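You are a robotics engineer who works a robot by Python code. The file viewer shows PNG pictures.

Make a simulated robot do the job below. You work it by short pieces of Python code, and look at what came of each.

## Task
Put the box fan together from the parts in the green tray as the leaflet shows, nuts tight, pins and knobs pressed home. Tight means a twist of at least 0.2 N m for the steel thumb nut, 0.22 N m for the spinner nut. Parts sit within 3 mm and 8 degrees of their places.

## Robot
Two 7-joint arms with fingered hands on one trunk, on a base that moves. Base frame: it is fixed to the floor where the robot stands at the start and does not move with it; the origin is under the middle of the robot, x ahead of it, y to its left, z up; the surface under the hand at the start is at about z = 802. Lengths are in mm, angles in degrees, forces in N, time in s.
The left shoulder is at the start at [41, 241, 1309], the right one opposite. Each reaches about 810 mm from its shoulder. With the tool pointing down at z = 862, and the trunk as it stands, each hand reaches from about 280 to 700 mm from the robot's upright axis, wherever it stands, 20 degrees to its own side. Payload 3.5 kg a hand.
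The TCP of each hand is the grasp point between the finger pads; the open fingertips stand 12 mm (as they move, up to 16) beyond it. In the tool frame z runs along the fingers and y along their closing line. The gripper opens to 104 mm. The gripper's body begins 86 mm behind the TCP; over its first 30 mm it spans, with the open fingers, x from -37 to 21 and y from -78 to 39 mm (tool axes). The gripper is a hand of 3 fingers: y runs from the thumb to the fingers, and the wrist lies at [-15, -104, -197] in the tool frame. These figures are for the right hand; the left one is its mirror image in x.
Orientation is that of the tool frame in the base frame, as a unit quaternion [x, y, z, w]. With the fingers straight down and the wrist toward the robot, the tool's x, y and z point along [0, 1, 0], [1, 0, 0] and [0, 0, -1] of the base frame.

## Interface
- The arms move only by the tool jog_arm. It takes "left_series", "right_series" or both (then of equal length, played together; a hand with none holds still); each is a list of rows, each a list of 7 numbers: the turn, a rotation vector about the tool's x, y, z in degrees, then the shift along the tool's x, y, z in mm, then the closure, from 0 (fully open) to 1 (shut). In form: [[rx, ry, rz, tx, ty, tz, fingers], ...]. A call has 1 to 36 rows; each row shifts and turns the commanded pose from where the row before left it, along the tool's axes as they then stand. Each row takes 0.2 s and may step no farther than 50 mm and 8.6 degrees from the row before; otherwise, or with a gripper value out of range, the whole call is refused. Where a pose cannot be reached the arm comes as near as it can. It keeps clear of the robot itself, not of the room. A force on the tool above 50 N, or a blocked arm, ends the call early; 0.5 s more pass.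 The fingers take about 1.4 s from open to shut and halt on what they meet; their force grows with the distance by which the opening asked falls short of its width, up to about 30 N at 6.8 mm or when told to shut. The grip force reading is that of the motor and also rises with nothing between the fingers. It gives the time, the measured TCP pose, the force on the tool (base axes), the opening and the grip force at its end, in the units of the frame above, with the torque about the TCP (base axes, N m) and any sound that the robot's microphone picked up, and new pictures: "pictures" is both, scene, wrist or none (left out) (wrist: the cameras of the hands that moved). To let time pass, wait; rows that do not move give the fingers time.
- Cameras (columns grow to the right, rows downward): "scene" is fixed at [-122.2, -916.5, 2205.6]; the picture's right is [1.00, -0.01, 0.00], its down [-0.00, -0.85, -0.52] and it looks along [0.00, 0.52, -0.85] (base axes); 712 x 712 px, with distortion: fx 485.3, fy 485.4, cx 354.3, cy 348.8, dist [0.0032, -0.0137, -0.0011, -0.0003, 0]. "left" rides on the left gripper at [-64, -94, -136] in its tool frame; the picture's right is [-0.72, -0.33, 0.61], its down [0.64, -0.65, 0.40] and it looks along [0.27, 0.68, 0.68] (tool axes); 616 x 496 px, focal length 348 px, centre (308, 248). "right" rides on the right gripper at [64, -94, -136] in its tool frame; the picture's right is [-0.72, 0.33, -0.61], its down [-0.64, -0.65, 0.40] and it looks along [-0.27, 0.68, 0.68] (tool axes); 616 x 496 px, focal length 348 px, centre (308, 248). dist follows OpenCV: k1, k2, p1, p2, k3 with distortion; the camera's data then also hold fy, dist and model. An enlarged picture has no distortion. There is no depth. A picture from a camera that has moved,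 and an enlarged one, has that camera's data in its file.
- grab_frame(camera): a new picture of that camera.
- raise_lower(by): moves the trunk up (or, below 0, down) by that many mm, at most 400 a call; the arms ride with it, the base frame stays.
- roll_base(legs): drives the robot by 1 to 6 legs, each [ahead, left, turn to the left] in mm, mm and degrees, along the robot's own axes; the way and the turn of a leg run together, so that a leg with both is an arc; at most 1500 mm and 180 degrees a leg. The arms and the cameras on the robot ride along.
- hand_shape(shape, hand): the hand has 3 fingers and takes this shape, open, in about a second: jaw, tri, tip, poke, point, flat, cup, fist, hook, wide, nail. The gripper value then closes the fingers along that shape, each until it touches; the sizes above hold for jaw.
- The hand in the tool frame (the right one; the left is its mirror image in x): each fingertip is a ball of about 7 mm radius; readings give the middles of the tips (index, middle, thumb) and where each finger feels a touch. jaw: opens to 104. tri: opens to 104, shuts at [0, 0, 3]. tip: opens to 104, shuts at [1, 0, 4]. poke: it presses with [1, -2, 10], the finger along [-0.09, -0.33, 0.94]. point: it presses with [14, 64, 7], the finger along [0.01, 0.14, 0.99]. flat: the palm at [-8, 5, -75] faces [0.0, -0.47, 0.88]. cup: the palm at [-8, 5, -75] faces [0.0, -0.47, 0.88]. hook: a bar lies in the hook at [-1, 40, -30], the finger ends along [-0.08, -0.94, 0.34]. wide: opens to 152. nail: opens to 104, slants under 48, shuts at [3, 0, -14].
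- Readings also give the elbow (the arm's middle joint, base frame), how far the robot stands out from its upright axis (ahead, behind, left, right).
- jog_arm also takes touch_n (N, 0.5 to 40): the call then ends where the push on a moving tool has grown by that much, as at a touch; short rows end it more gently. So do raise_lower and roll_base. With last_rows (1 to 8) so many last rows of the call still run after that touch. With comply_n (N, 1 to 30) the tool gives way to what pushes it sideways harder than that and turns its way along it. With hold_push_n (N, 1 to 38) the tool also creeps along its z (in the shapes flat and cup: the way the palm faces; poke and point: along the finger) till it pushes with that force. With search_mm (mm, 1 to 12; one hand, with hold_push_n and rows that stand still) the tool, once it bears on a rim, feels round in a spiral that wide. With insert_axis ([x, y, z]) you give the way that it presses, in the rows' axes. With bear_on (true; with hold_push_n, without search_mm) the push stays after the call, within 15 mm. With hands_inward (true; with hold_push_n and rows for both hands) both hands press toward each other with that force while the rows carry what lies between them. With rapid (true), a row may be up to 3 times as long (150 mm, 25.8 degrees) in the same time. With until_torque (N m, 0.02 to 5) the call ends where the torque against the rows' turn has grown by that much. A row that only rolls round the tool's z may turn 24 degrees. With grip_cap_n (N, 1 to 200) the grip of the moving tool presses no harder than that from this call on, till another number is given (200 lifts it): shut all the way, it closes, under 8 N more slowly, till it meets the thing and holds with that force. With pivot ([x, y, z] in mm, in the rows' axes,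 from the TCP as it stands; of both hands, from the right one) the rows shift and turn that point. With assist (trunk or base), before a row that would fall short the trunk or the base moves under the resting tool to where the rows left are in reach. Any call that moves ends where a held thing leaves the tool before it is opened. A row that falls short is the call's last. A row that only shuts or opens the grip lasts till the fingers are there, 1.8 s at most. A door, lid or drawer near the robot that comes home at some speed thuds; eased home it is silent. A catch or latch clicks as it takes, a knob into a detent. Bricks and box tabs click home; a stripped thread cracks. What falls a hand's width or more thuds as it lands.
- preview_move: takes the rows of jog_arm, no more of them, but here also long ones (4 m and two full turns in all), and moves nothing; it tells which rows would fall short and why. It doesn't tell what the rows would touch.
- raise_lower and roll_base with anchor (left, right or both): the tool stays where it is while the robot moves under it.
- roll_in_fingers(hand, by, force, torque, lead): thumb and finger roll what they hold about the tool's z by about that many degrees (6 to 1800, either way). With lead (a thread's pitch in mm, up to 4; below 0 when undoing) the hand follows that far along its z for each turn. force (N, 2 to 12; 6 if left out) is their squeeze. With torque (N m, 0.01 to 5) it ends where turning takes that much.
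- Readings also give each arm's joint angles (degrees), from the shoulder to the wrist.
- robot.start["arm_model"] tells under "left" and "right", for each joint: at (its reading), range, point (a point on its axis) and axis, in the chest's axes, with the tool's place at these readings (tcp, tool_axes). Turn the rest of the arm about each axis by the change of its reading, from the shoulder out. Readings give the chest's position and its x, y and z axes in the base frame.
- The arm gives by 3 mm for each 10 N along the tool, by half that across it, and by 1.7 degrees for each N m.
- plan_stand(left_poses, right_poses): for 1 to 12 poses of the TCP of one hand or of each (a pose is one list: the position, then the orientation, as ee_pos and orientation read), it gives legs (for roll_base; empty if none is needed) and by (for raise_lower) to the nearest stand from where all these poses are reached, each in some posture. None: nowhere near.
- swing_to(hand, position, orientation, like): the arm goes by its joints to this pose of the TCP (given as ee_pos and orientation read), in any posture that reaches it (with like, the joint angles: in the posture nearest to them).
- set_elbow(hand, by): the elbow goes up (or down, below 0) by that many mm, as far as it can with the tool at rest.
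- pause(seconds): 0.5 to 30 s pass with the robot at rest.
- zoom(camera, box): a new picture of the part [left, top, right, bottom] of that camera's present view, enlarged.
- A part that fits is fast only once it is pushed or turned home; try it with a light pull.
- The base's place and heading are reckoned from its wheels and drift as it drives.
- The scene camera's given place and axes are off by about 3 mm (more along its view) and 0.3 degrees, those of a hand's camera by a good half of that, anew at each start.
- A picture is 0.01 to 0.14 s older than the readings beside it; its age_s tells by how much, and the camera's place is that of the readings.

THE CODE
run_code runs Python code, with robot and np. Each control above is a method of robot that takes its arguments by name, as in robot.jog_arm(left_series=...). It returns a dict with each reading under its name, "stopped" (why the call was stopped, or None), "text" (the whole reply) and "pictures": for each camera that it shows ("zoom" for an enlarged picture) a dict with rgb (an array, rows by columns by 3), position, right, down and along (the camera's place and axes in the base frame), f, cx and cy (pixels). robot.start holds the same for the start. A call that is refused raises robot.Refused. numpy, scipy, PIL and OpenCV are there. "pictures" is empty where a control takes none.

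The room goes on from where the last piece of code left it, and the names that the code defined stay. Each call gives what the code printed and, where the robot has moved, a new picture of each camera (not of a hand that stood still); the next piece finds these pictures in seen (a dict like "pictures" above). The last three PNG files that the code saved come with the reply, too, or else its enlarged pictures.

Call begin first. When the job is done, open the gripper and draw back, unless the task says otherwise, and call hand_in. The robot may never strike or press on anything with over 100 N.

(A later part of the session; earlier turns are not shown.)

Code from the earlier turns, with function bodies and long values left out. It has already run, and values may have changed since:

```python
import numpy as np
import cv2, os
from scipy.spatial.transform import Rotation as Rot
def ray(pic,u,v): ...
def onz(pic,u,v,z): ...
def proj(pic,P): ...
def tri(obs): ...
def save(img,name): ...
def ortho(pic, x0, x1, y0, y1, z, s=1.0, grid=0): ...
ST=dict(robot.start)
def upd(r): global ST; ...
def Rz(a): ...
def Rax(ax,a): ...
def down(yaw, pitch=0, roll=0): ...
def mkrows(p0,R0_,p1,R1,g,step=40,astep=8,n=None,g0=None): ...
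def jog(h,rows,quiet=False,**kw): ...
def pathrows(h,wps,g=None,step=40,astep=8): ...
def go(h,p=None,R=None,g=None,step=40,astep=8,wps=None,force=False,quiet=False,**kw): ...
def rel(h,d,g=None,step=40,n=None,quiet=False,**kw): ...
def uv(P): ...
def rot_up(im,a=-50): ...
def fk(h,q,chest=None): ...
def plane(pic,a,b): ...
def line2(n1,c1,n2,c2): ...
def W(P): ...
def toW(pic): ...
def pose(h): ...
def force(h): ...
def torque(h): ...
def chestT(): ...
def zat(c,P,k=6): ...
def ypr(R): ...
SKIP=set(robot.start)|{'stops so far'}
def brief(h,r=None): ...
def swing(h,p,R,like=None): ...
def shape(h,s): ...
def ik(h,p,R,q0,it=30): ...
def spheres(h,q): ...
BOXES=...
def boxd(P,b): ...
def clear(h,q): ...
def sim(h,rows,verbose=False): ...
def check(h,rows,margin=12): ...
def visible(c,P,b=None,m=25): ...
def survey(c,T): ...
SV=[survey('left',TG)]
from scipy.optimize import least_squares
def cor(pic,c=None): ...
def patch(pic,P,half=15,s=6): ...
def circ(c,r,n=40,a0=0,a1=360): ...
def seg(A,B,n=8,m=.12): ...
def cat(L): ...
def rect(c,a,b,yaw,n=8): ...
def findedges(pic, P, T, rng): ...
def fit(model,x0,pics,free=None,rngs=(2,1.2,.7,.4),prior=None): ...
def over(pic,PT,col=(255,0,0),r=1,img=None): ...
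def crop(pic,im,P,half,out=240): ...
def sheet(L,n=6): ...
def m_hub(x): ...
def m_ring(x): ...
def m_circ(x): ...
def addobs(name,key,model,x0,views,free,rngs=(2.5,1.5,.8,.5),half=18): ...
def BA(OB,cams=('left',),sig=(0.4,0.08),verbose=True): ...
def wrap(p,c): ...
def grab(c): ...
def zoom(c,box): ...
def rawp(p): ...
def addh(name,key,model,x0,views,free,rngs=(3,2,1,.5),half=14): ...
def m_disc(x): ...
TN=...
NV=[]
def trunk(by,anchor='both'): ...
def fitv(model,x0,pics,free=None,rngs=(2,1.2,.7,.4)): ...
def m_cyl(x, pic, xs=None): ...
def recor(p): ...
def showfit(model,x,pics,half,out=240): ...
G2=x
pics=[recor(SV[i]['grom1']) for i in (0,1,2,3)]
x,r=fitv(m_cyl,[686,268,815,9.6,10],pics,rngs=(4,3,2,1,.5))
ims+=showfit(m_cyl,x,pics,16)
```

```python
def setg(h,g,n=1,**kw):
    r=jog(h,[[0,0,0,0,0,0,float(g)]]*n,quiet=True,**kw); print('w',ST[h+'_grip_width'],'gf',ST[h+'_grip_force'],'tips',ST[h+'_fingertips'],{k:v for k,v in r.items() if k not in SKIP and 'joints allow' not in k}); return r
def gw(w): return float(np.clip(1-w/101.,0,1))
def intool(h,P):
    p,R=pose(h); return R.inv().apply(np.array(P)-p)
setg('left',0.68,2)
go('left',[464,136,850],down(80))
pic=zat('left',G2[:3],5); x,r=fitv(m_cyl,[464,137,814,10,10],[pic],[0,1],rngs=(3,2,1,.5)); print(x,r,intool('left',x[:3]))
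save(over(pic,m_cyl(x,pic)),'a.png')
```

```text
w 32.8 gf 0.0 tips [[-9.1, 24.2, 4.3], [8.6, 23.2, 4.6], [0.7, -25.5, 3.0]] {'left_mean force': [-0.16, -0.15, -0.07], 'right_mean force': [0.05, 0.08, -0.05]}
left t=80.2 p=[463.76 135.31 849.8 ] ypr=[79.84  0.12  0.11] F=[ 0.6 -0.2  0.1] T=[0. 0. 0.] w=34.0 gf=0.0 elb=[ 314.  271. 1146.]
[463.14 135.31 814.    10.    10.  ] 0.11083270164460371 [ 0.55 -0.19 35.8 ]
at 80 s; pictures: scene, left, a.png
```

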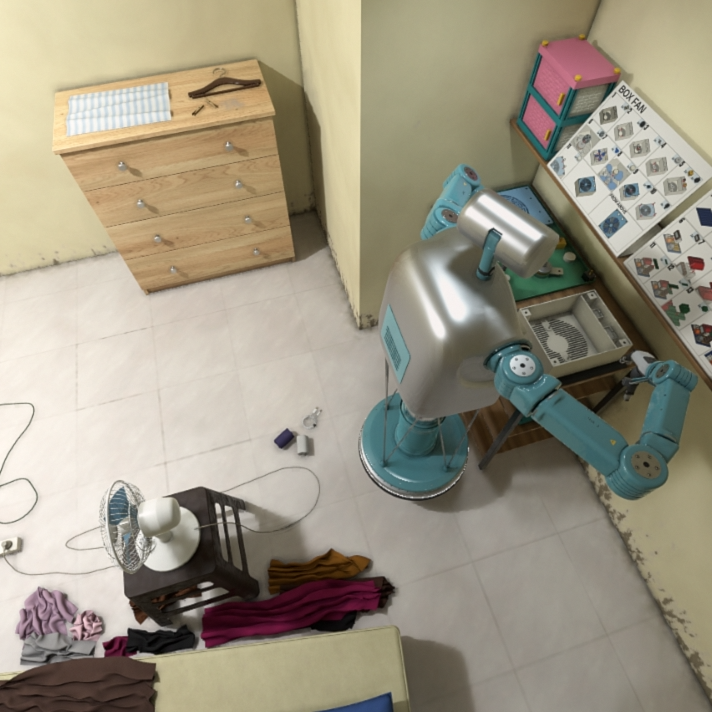

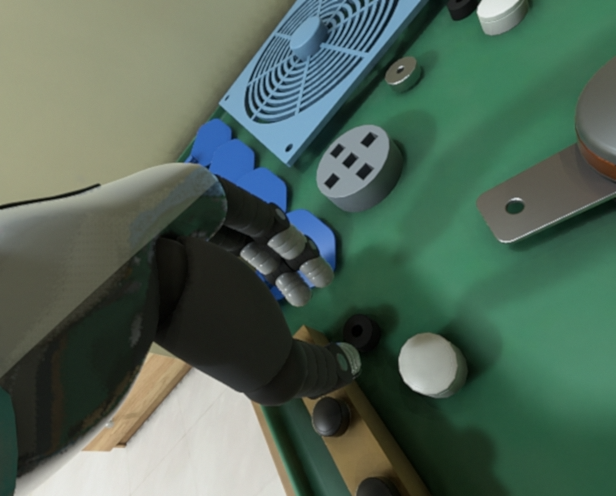

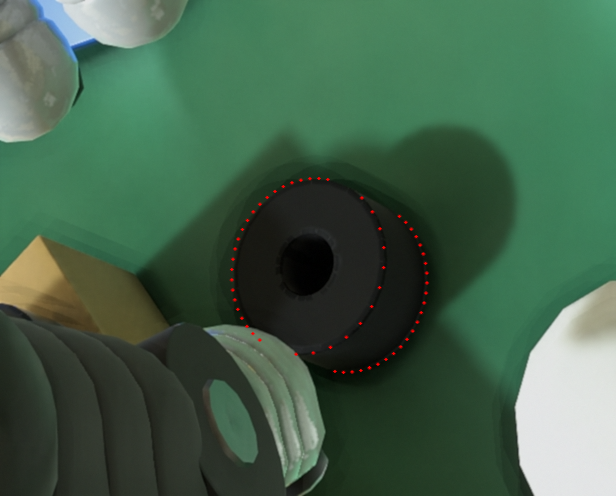

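```python
go('left',[463.3,135.3,824],down(80),step=10)
r=rel('left',[0,0,-14],step=1.5,touch_n=2.5)
pic=zat('left',G2[:3],4); x,r=fitv(m_cyl,[463.2,135.3,814,10,10],[pic],[0,1],rngs=(3,2,1,.5)); print(x,r,intool('left',x[:3]),ST['left_fingertips'])
save(over(pic,m_cyl(x,pic)),'a.png')
```

```text
near (24, 'knuck', 'table', 2)
left t=81.2 p=[462.54 135.77 824.3 ] ypr=[79.73  0.12  0.11] F=[-0.8  0.1 -0.1] T=[0. 0. 0.] w=34.0 gf=0.0 elb=[ 316.  264. 1133.]
left t=83.2 p=[462.51 135.67 815.9 ] ypr=[80.3   0.12  0.11] F=[-0.4  0.2  1.1] T=[0.02 0.02 0.01] w=34.1 gf=0.1 elb=[ 318.  260. 1130.]
  STOPPED: stopped in row 8 (left hand): the force on the tool changed by as much as was asked; the commanded pose now lies on the row's line, as far along as the tool got
  left_touch: [[-13.7, 24.6, 12.2], None, None]
  stopped in row 8 (left hand): the force on the tool changed by as much as was asked; the commanded pose now lies on the row's line, as far along as the tool got
[463.7  138.28 814.    10.    10.  ] 0.08951677425804042 [-0.73  2.77  1.9 ] [[-9.1, 24.2, 4.3], [8.6, 23.2, 4.6], [0.7, -25.5, 3.0]]
at 83 s; pictures: scene, left, a.png
```

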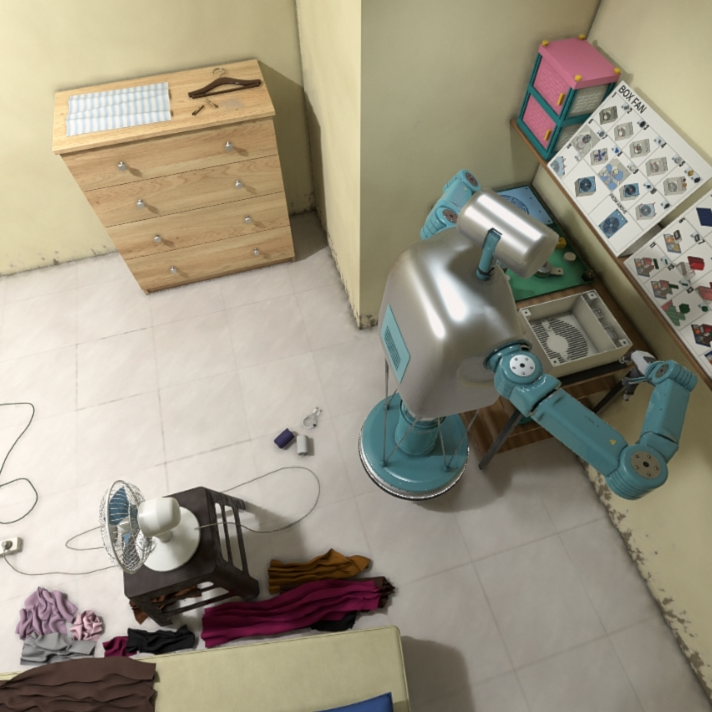

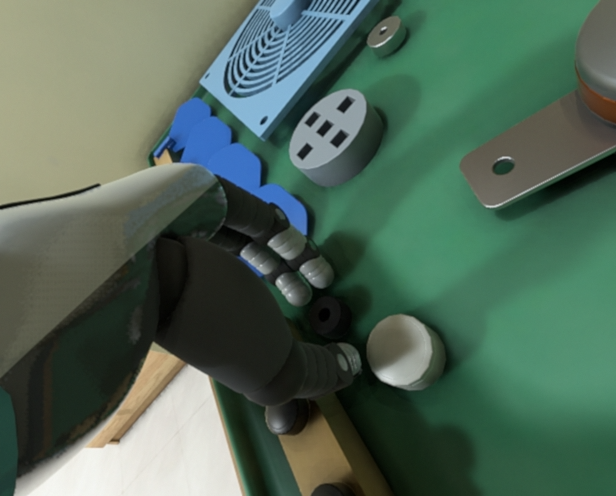

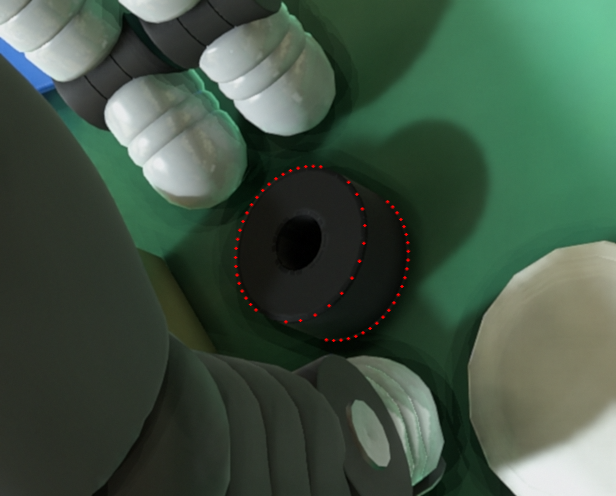

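```python
def wait(s=0.5):
    r=upd(robot.pause(seconds=s)); return r
def meas(x0=[463.2,136,814,10,10],free=[0,1]):
    pic=zat('left',x0[:3],4); x,r=fitv(m_cyl,x0,[pic],free,rngs=(3,2,1,.5)); print(x,round(r,3),intool('left',x[:3]),pose('left')[0],ypr(pose('left')[1]),pic['age_s']); return pic
meas(); wait(1); meas(); 
rel('left',[0,0,35]); meas(); wait(1); meas(); wait(1); meas()
rel('left',[0,0,-30]); meas(); wait(1); meas()
```

```text
[463.71 138.26 814.    10.    10.  ] 0.072 [-0.75  2.75  1.9 ] [462.51 135.67 815.9 ] [80.3   0.12  0.11] 0.111
[465.01 136.23 814.    10.    10.  ] 0.078 [-1.68  1.15  1.1 ] [463.16 135.38 815.1 ] [80.3   0.12  0.11] 0.115
left t=84.9 p=[464.15 138.11 852.5 ] ypr=[80.42 -0.    0.  ] F=[0.8 2.1 0. ] T=[-0.    0.02  0.02] w=34.1 gf=0.1 elb=[ 310.  272. 1145.]
[463.58 136.73 814.    10.    10.  ] 0.114 [ 0.33 -1.46 38.5 ] [464.15 138.11 852.5 ] [80.42 -0.    0.  ] 0.1
[463.22 136.86 814.    10.    10.  ] 0.127 [ 0.33 -1.51 38.8 ] [463.86 138.2  852.8 ] [80.42  0.12  0.11] 0.104
[463.25 136.82 814.    10.    10.  ] 0.135 [ 0.28 -1.44 38.7 ] [463.83 138.1  852.7 ] [80.19  0.12  0.11] 0.107
left t=87.6 p=[462.79 136.63 821.7 ] ypr=[80.19  0.12  0.11] F=[-1.1 -0.1  0.3] T=[-0.    0.03  0.  ] w=34.1 gf=0.1 elb=[ 316.  264. 1132.]
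[463.9  137.35 814.    10.    10.  ] 0.073 [-0.99  0.89  7.7 ] [462.79 136.63 821.7 ] [80.19  0.12  0.11] 0.109
[464.15 137.17 814.    10.    10.  ] 0.075 [-1.13  0.46  7.9 ] [462.97 136.89 821.9 ] [80.31  0.12  0.11] 0.113
at 89 s; pictures: scene, left, 340_zoom.png, 343_zoom.png, 346_zoom.png
```

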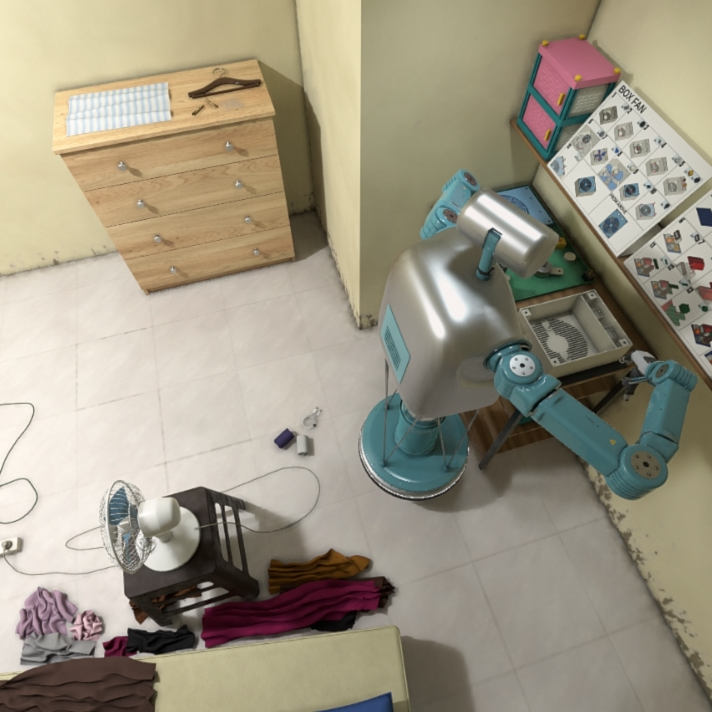

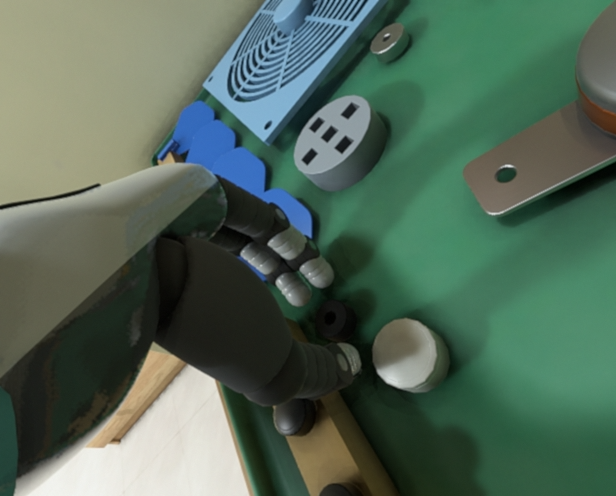

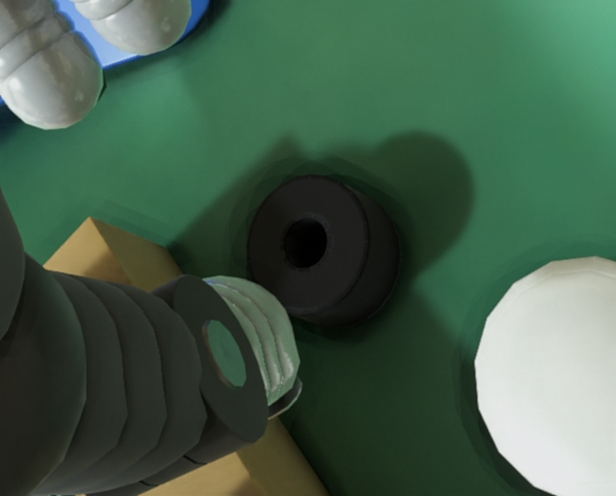

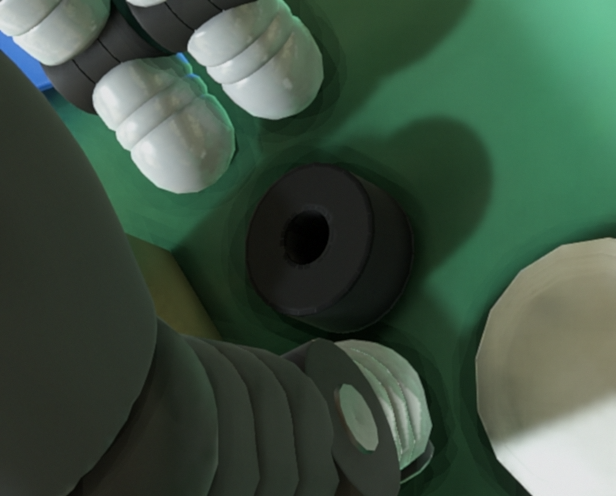

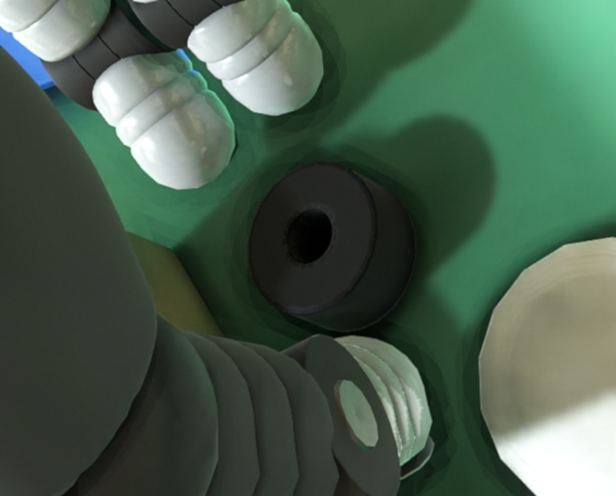

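```python
go('left',[463.9,136.6,816.8],down(80),step=2)
setg('left',1.0,1,grip_cap_n=8); wait(.5); brief('left')
rel('left',[0,0,30],step=8); wait(.5); print(ST['left_fingertips'])
pic=zat('left',pose('left')[0],4)
p,R=pose('left'); x,r=fitv(m_cyl,[p[0],p[1],p[2]-2.5,10,10],[pic],[0,1],rngs=(3,2,1,.5)); print(x,r,intool('left',x[:3]))
save(over(pic,m_cyl(x,pic)),'a.png')
```

```text
near (17, 'knuck', 'table', 2)
left t=89.4 p=[464.7  134.94 815.5 ] ypr=[79.84  0.13  0.22] F=[ 0.9 -0.7  0. ] T=[-0.01 -0.01  0.01] w=34.1 gf=0.0 elb=[ 315.  264. 1125.]
w 11.6 gf 5.3 tips [[-7.6, 8.2, 2.7], [9.1, 12.0, 3.9], [0.1, -15.1, 3.0]] {'left_mean force': [0.14, 0.24, 0.1], 'left_touch': [[-5.6, 5.5, 4.1], [6.1, 7.9, 3.7], [-1.3, -9.1, 3.3]], 'right_mean force': [0.29, -0.01, 0.02]}
left t=91.6 p=[464.65 135.16 816.  ] ypr=[79.84  0.13  0.22] F=[0.5 0.6 0. ] T=[0.   0.05 0.02] w=10.6 gf=5.5 elb=[ 315.  264. 1125.]
left t=92.8 p=[465.03 135.37 845.6 ] ypr=[79.84  0.12  0.11] F=[ 0.8 -0.9  0.2] T=[-0.01  0.    0.  ] w=10.4 gf=5.7 elb=[ 316.  269. 1140.]
  left_touch: [[-5.9, 5.3, 3.7], [5.8, 8.1, 4.2], [-0.6, -10.4, 3.7]]
[[-9.0, 7.6, 2.1], [9.1, 12.0, 3.9], [0.5, -15.0, 2.6]]
[464.9  136.08 842.9   10.    10.  ] 0.0628613469437124 [0.34 0.68 2.5 ]
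at 93 s; pictures: scene, left, a.png
```

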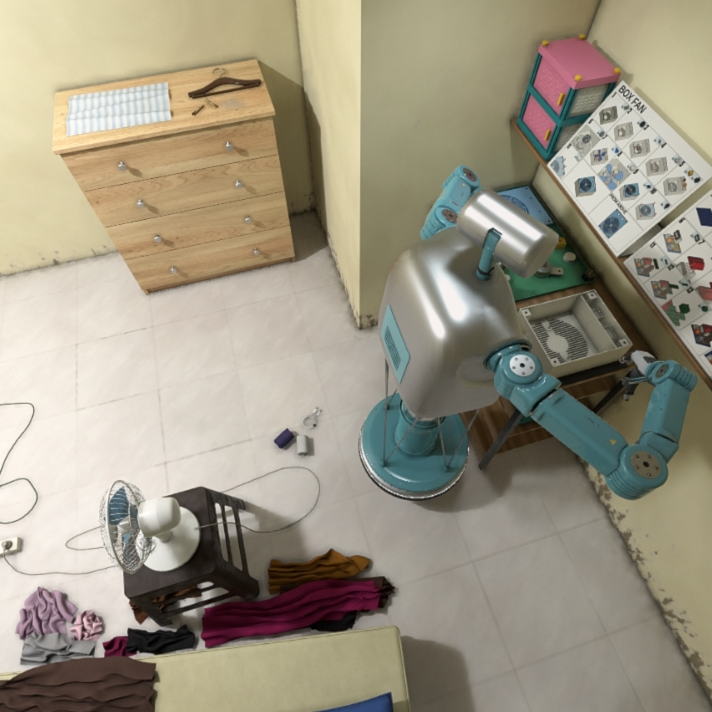

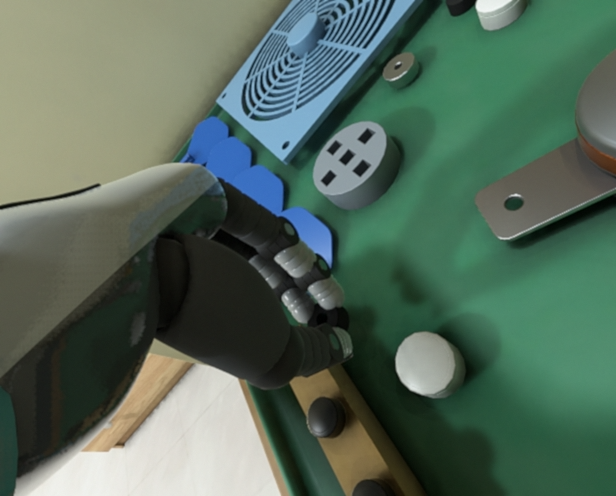

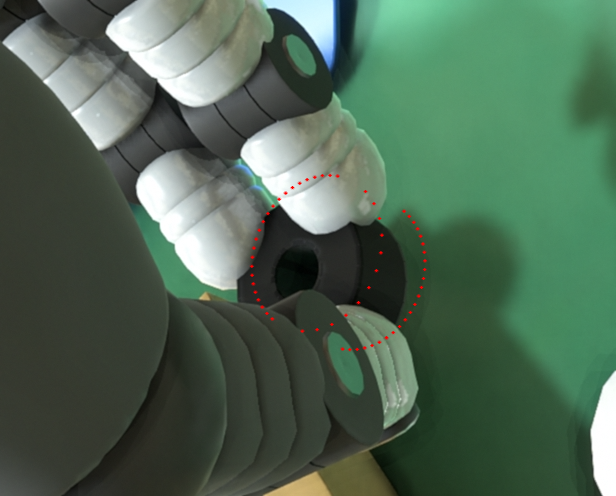

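```python
BOXES['table']=([365,-356,0],[840,560,825])
go('left',wps=[([490,120,940],down(60)),([529,-20,940],down(10)),([529,-145,930],down(-20))])
go('left',[529,-145,865],down(-20)); wait(.5); print(ST['left_fingertips'],ST.get('left_touch'))
p,R=pose('left')
a=zat('left',p+[0,0,-15],4); b=zat('right',p+[0,0,-15],6)
save(np.hstack([a['rgb'],b['rgb']]),'a.png')
```

```text
left t=96.7 p=[ 529.33 -142.84  933.7 ] ypr=[-20.13   0.25  -0.07] F=[-0.2  0.1  1.2] T=[ 0.01 -0.    0.  ] w=8.9 gf=5.9 elb=[ 401.  181. 1179.]
  left_touch: [[-5.7, 5.8, 3.7], [4.5, 8.4, 4.5], [-0.6, -8.9, 2.8]]
left t=97.7 p=[ 529.55 -144.25  861.6 ] ypr=[-19.97   0.33  -0.15] F=[ 0.1  0.1 -0.6] T=[-0.04  0.01  0.04] w=8.9 gf=5.5 elb=[ 401.  171. 1139.]
  left_touch: [[-6.9, 6.6, 3.9], [4.8, 7.6, 3.7], [-0.2, -8.7, 2.8]]
[[-8.7, 8.2, 3.9], [8.4, 11.6, 4.2], [-0.4, -15.0, 3.3]] [[-7.0, 6.4, 3.9], [4.5, 8.2, 4.0], [-1.6, -9.0, 3.1]]
at 98 s; pictures: scene, left, a.png
```

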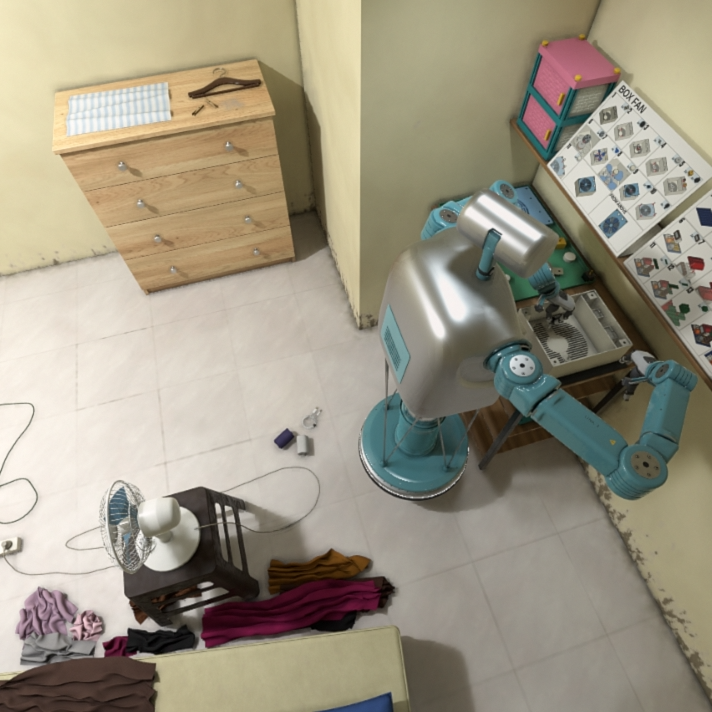

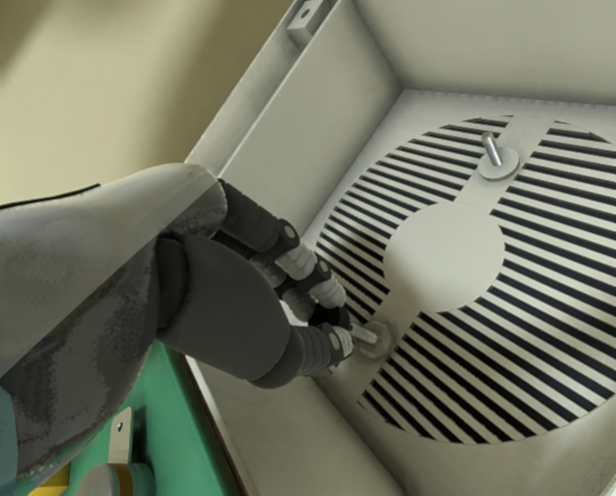

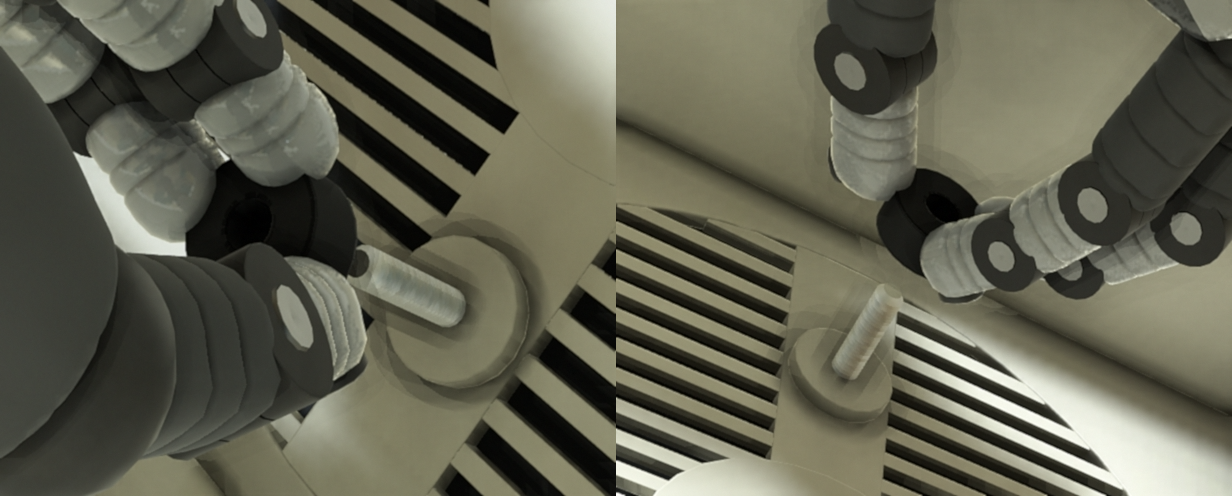

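```python
Ph,e1=tri([(a,250,217),(b,325,205)]); Pt,e2=tri([(a,362,267),(b,273,295)]); Pb,e3=tri([(a,450,309),(b,228,371)])
print(Ph,e1,intool('left',Ph)); print(Pt,e2); print(Pb,e3)
def gam(im,g=0.5): return (255*(im/255.)**g).astype(np.uint8)
def tilt(PT,c,tx,ty):
    R=Rot.from_rotvec(np.radians([tx,ty,0])); return (R.apply(PT[0]-c)+c,R.apply(PT[1]))
x=np.r_[Ph,10,10]
save(np.hstack([crop(p,over(p,cat([m_cyl(x,p),circ(Ph,3.6,16)]),img=gam(p['rgb'])),Ph,20,600) for p in (a,b)]),'a.png')
```

```text
[ 527.9  -145.34  860.51] [1.03, 1.03] [-1.48 -1.1   1.09]
[ 528.54 -145.47  833.4 ] [1.13, 1.13]
[ 528.86 -145.28  808.01] [1.01, 1.01]
at 98 s; pictures: a.png
```

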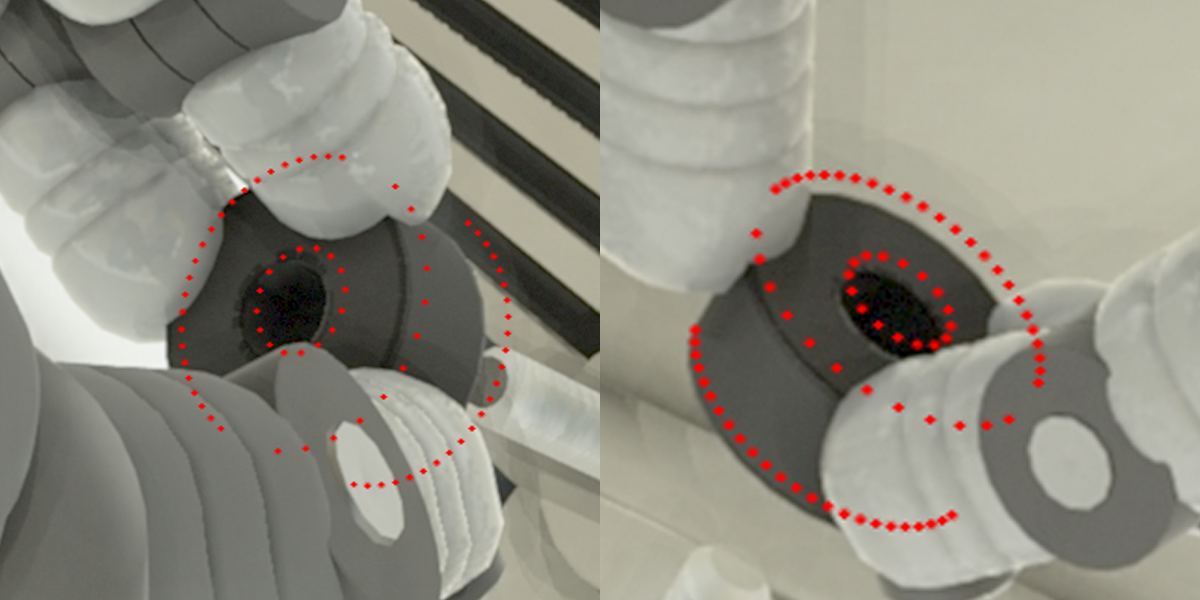

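```python
rel('left',[0.5,0,-14],step=4); wait(.5)
p,R=pose('left')
a=zat('left',p+[0,0,-10],5); b=zat('right',p+[0,0,-10],6); brief('left')
save(np.hstack([gam(a['rgb'],.6),gam(b['rgb'],.6)]),'a.png')
```

```text
left t=99.6 p=[ 527.09 -145.21  849.3 ] ypr=[-19.97   0.25  -0.23] F=[-0.2 -0.   0. ] T=[ 0.02 -0.01 -0.01] w=8.9 gf=5.1 elb=[ 399.  170. 1135.]
  left_touch: [[-6.9, 5.8, 4.0], [4.2, 8.6, 4.3], [-1.0, -9.7, 2.9]]
left t=100.1 p=[ 527.44 -145.1   849.5 ] ypr=[-19.97   0.33  -0.15] F=[-0.2  1.  -0.6] T=[ 0.01 -0.03 -0.01] w=8.9 gf=5.2 elb=[ 399.  170. 1135.]
at 100 s; pictures: scene, left, a.png
```

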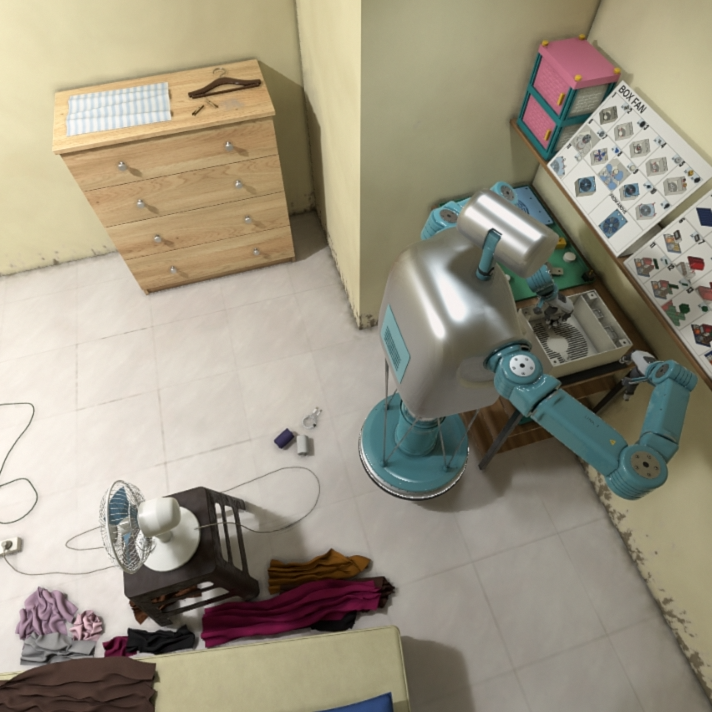

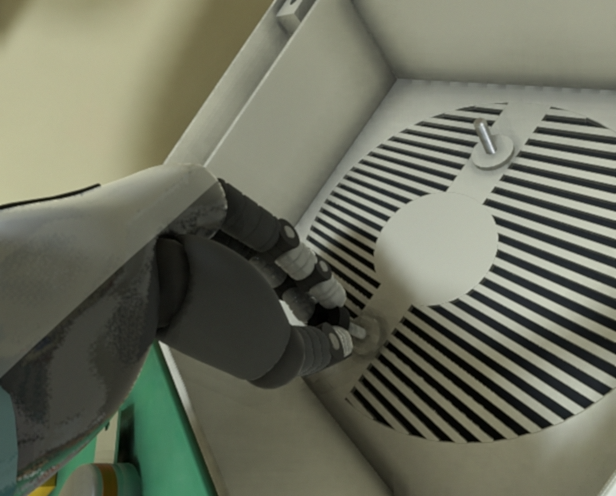

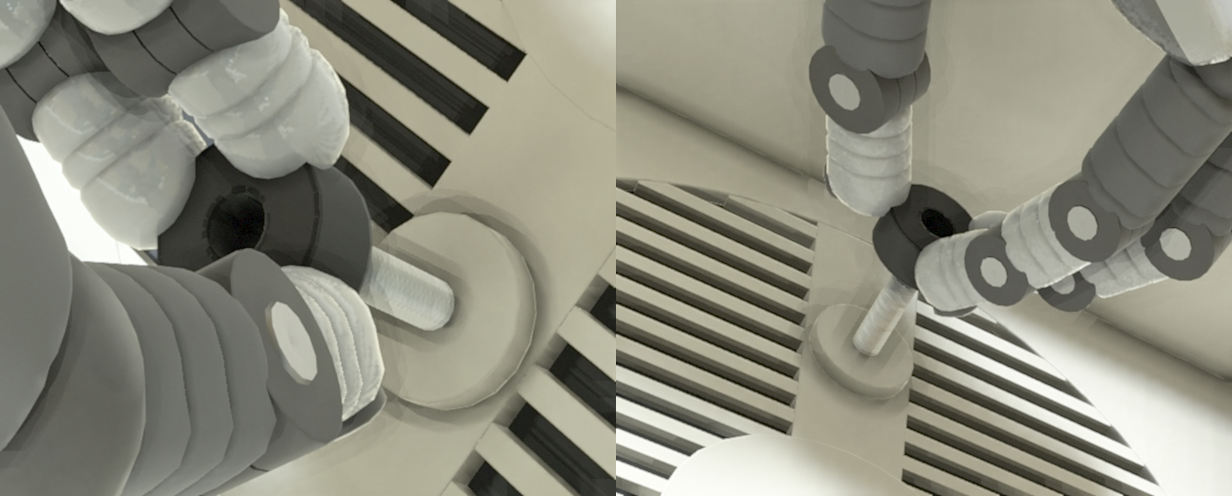

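```python
rel('left',[0,0,20],quiet=True); wait(.5); p0=pose('left')[0]; cmd=np.zeros(3)
for d in [(1,0,0)]*3+[(-1,0,0)]*3+[(0,1,0)]*3+[(0,-1,0)]*3+[(0,0,-3)]*3+[(0,0,3)]*3:
    rel('left',d,quiet=True); p1=pose('left')[0]; wait(.5); cmd+=d; print(cmd,(p1-p0-cmd).round(1),(pose('left')[0]-p0-cmd).round(1),ST['left_joint angles'])
```

```text
[1. 0. 0.] [-0.8  0.5  0.1] [0.4 0.8 0.6] [82.6, 33.2, -104.5, 116.1, 31.0, -65.4, 81.1]
[2. 0. 0.] [-0.2  0.6  0.6] [-0.6  1.5 -0.1] [82.6, 33.1, -104.5, 116.0, 31.0, -65.3, 81.1]
[3. 0. 0.] [-1.7  1.5 -0.1] [-1.1  1.5 -0.3] [82.6, 33.1, -104.5, 115.9, 31.1, -65.3, 81.0]
[2. 0. 0.] [-1.  -1.3 -0.4] [-1.2 -1.3 -0.5] [82.5, 33.0, -104.4, 116.0, 31.0, -65.5, 81.1]
[1. 0. 0.] [-0.5 -0.5 -0.2] [-0.5 -0.4 -0.4] [82.5, 33.1, -104.4, 116.2, 30.9, -65.6, 81.2]
[0. 0. 0.] [-1.8 -0.7 -0.6] [-1.8 -0.8 -0.6] [82.4, 33.0, -104.4, 116.4, 30.7, -65.8, 81.4]
[0. 1. 0.] [-1.2 -0.7  0.4] [-1.  -0.6  0.5] [82.4, 33.2, -104.4, 116.5, 30.7, -65.7, 81.3]
[0. 2. 0.] [ 1.4 -0.5 -1.1] [ 1.4 -0.5 -1. ] [82.4, 33.4, -104.4, 116.5, 30.8, -65.6, 81.2]
[0. 3. 0.] [-1.1 -0.8 -0.2] [-1.3 -0.7 -0.4] [82.4, 33.7, -104.5, 116.7, 30.7, -65.6, 81.2]
[0. 2. 0.] [-1.  -0.3 -0.8] [-0.9 -0.3 -0.9] [82.3, 33.5, -104.4, 116.7, 30.6, -65.7, 81.2]
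[0. 1. 0.] [-1.4 -0.3 -0.6] [-1.4 -0.3 -0.6] [82.3, 33.3, -104.4, 116.7, 30.6, -65.8, 81.3]
[0. 0. 0.] [-0.5 -0.6 -1.1] [-0.6 -0.7 -1.2] [82.3, 33.1, -104.3, 116.4, 30.7, -65.8, 81.3]
[ 0.  0. -3.] [-0.5 -1.4 -1.1] [-0.6 -1.6 -1.1] [81.9, 33.0, -104.4, 116.1, 30.2, -65.6, 81.3]
[ 0.  0. -6.] [-0.1 -0.5  0. ] [-0.3 -0.6 -0.1] [81.5, 32.9, -104.5, 115.8, 29.9, -65.4, 81.4]
[ 0.  0. -9.] [-2.3  1.2  0. ] [-2.4  1.2  0. ] [81.2, 33.0, -104.6, 115.5, 29.5, -65.1, 81.4]
[ 0.  0. -6.] [-1.6 -0.8 -1. ] [-1.4 -0.6 -0.9] [81.4, 33.1, -104.5, 115.8, 29.8, -65.3, 81.3]
[ 0.  0. -3.] [ 0.  -0.3 -0.6] [ 0.5 -0.2 -0.3] [82.6, 32.9, -105.4, 116.0, 30.3, -65.0, 82.0]
[0. 0. 0.] [-1.   0.2 -0.2] [-0.9  0.4 -0.3] [82.9, 33.1, -105.2, 116.3, 30.7, -65.3, 81.8]
at 119 s; pictures: scene, left
```

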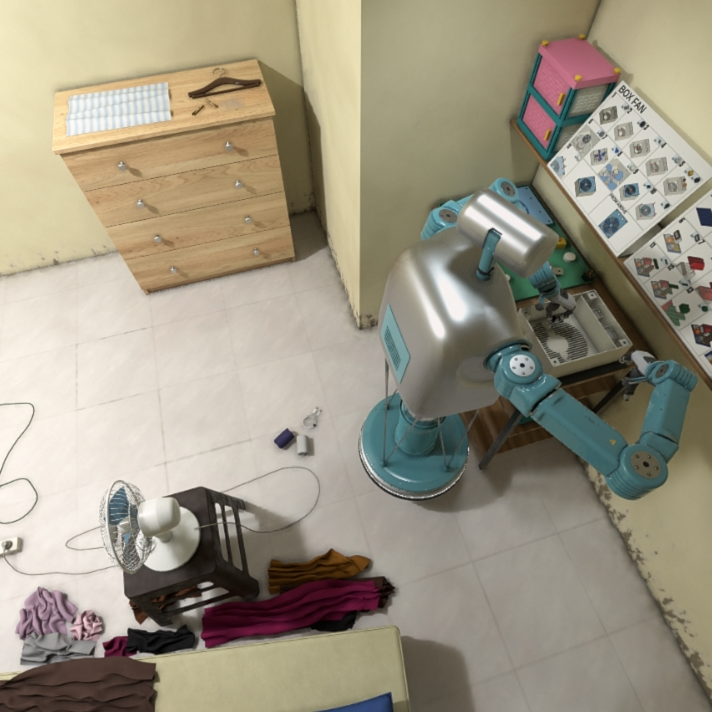

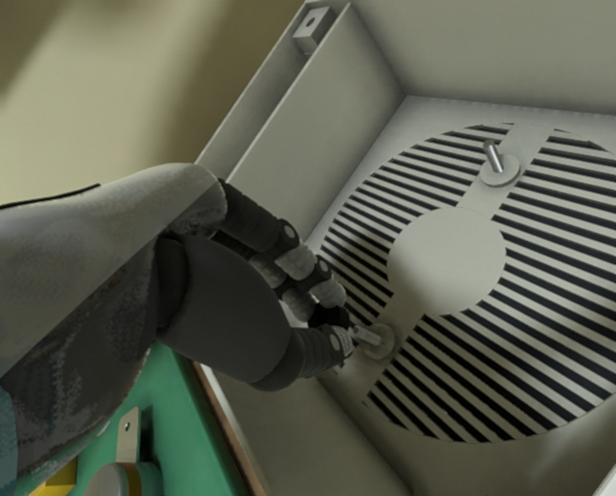

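```python
wait(.5); p0=pose('left')[0]; cmd=np.zeros(3)
b0=zat('right',p0+[0,0,10],6); base=grab('right'); u,v=proj(base,p0+[0,0,10])[0]; box=[u-51,v-41,u+52,v+42]
b0=zoom('right',box); uu,vv=proj(b0,p0+[0,0,3])[0].astype(int)
g0=cv2.cvtColor(b0['rgb'],cv2.COLOR_RGB2GRAY); T=g0[vv-130:vv+20,uu-110:uu+10]
sc=b0['f']/((p0-b0['position'])@b0['along'])
def trk():
    b=zoom('right',box); m=cv2.matchTemplate(cv2.cvtColor(b['rgb'],cv2.COLOR_RGB2GRAY),T,cv2.TM_CCOEFF_NORMED); j,i=np.unravel_index(m.argmax(),m.shape)
    return np.array([i-(uu-110),j-(vv-130)])/sc
for d in [(1,0,0)]*3+[(-1,0,0)]*3+[(0,1,0)]*2+[(0,-1,0)]*2+[(0,0,-3)]*2+[(0,0,3)]*2+[(0,0,30),(0,0,-30),(20,0,0),(-20,0,0)]:
    rel('left',d,quiet=True); wait(.5); cmd+=d
    if np.abs(cmd).max()>10: continue
    e=(proj(b0,p0+[0,0,10]+cmd)[0]-proj(b0,p0+[0,0,10])[0])/sc; m=(proj(b0,pose('left')[0]+[0,0,10])[0]-proj(b0,p0+[0,0,10])[0])/sc
    t=trk(); print(cmd,'seen-cmd',(t-e).round(2),'read-cmd',(m-e).round(2))
save(T,'a.png')
```

```text
[1. 0. 0.] seen-cmd [0.06 0.3 ] read-cmd [1.33 0.89]
[2. 0. 0.] seen-cmd [0.12 0.4 ] read-cmd [0.13 0.4 ]
[3. 0. 0.] seen-cmd [-0.02  0.5 ] read-cmd [0.29 0.  ]
[2. 0. 0.] seen-cmd [0.92 1.2 ] read-cmd [1.24 0.51]
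[1. 0. 0.] seen-cmd [0.06 0.3 ] read-cmd [-0.18  0.39]
[0. 0. 0.] seen-cmd [1.01 0.8 ] read-cmd [0.9  0.89]
[0. 1. 0.] seen-cmd [0.76 0.28] read-cmd [ 1.82 -0.68]
[0. 2. 0.] seen-cmd [0.72 0.96] read-cmd [1.75 0.05]
[0. 1. 0.] seen-cmd [0.76 0.28] read-cmd [ 1.88 -0.56]
[0. 0. 0.] seen-cmd [0.4 0. ] read-cmd [1.08 0.38]
[ 0.  0. -3.] seen-cmd [0.33 0.03] read-cmd [ 0.49 -0.6 ]
[ 0.  0. -6.] seen-cmd [0.45 0.09] read-cmd [-0.06 -0.28]
[ 0.  0. -3.] seen-cmd [-0.07  0.44] read-cmd [-0.45  1.64]
[0. 0. 0.] seen-cmd [0.  0.6] read-cmd [ 0.51 -1.26]
[0. 0. 0.] seen-cmd [-1.01 -0.8 ] read-cmd [-0.72 -1.19]
[0. 0. 0.] seen-cmd [-0.2 -0.6] read-cmd [ 0.79 -0.24]
at 138 s; pictures: scene, a.png
```

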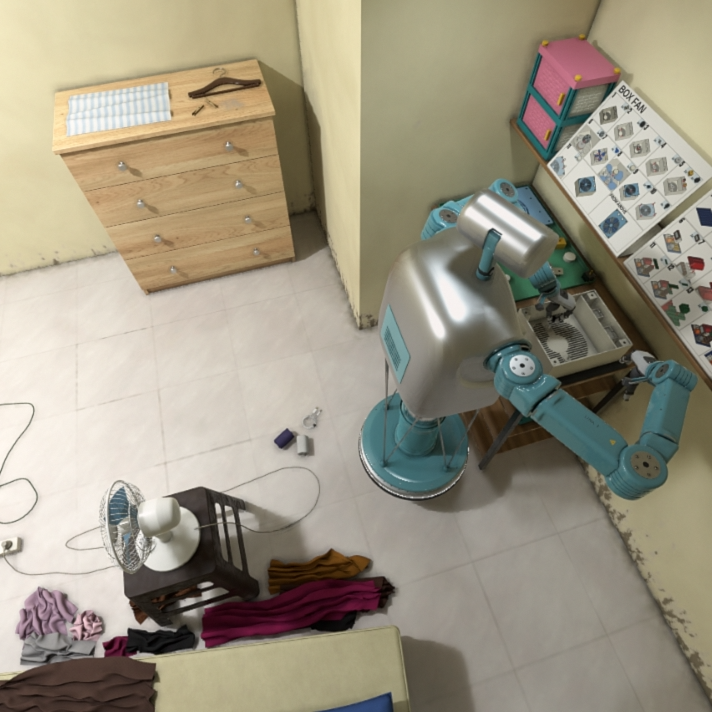

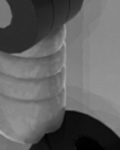

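```python
def look2(P,kl=5,kr=6,g=.6,name='a.png',marks=None):
    global a,b
    a=zat('left',P,kl); b=zat('right',P,kr)
    ia,ib=gam(a['rgb'],g),gam(b['rgb'],g)
    if marks is not None: ia=over(a,marks,img=ia,r=.8); ib=over(b,marks,img=ib,r=.8)
    save(np.hstack([ia,ib]),name)
def T2(pa,pb):
    P,e=tri([(a,*pa),(b,pb[0]-616,pb[1])]); print(P,e); return P
go('left',[529.6,-144.6,848],down(-20),step=5); wait(.5); brief('left')
look2(pose('left')[0]+[0,0,-15])
```

```text
left t=138.8 p=[ 528.43 -145.28  848.  ] ypr=[-19.81   0.17  -0.16] F=[ 1.2 -0.4  0.4] T=[-0.02 -0.02  0.04] w=10.5 gf=5.3 elb=[ 395.  169. 1132.]
  left_touch: [[-6.7, 6.9, 4.0], [5.1, 7.4, 4.8], [-0.9, -9.3, 2.5]]
left t=139.3 p=[ 528.3  -145.35  848.1 ] ypr=[-19.81   0.25  -0.23] F=[-0.9  0.2  0.2] T=[-0.   -0.01  0.02] w=10.5 gf=5.7 elb=[ 396.  166. 1135.]
at 139 s; pictures: scene, left, a.png
```

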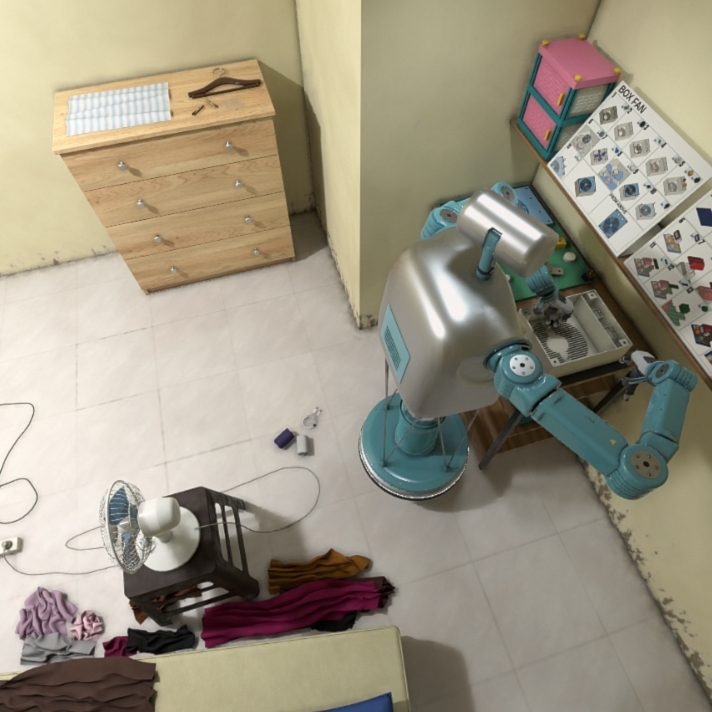

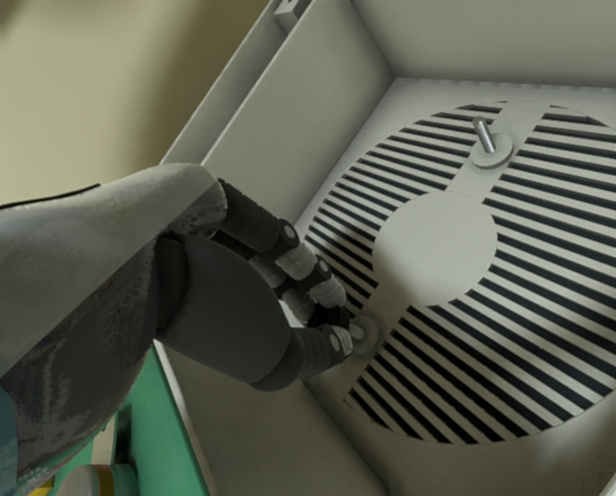

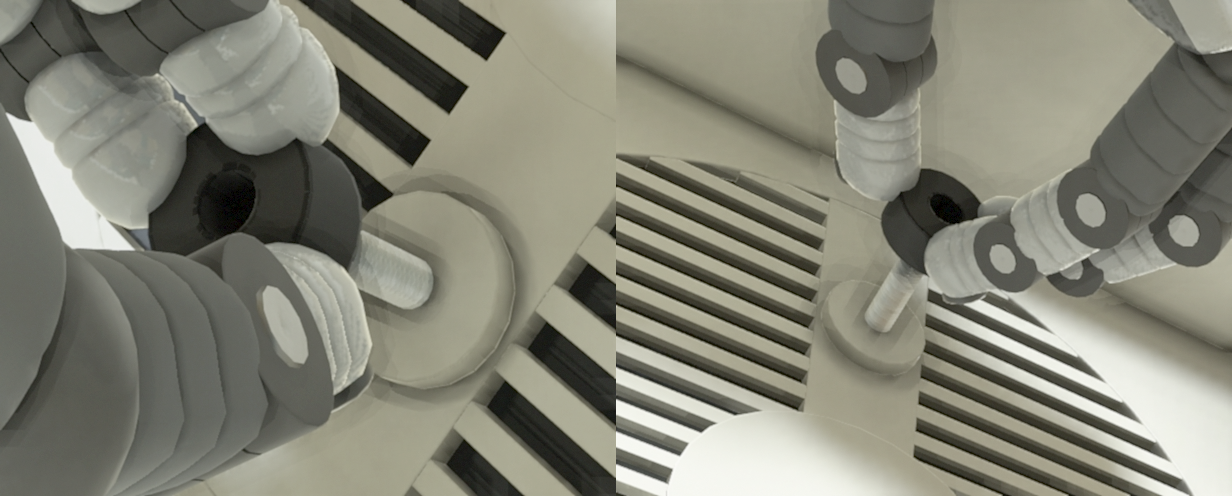

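```python
Ph=T2((227,199),(946,208)); Pb=T2((415,286),(878,322)); d=Pb-Ph; print(d)
assert np.linalg.norm(d[:2])<4
rel('left',[d[0],d[1],0]); 
r=rel('left',[0,0,-24],step=1.2,touch_n=3); wait(.5); brief('left')
look2(pose('left')[0]+[0,0,-8])
```

```text
[ 528.14 -146.64  846.96] [1.24, 1.24]
[ 528.56 -146.61  809.93] [1.14, 1.14]
[  0.42   0.04 -37.02]
left t=140.1 p=[ 529.8  -144.84  849.1 ] ypr=[-19.97  -0.17   0.16] F=[ 0.7 -0.   0.2] T=[-0.    0.03  0.  ] w=10.5 gf=5.8 elb=[ 399.  167. 1135.]
  left_touch: [[-7.0, 6.1, 4.5], [4.5, 7.9, 3.1], [-1.1, -8.5, 2.9]]
left t=144.4 p=[ 529.94 -145.82  824.  ] ypr=[-19.89  -0.01   0.16] F=[-1.1 -0.6  1.4] T=[0.01 0.02 0.02] w=11.0 gf=5.7 elb=[ 394.  162. 1121.]
  left_touch: [[-7.0, 6.2, 3.8], [4.8, 8.5, 2.9], [-0.9, -10.1, 3.1]]
left t=144.9 p=[ 529.91 -145.91  824.  ] ypr=[-19.89  -0.01   0.16] F=[-0.6 -0.3  0.4] T=[ 0.02 -0.01  0.03] w=11.0 gf=5.1 elb=[ 394.  162. 1121.]
at 145 s; pictures: scene, left, a.png
```

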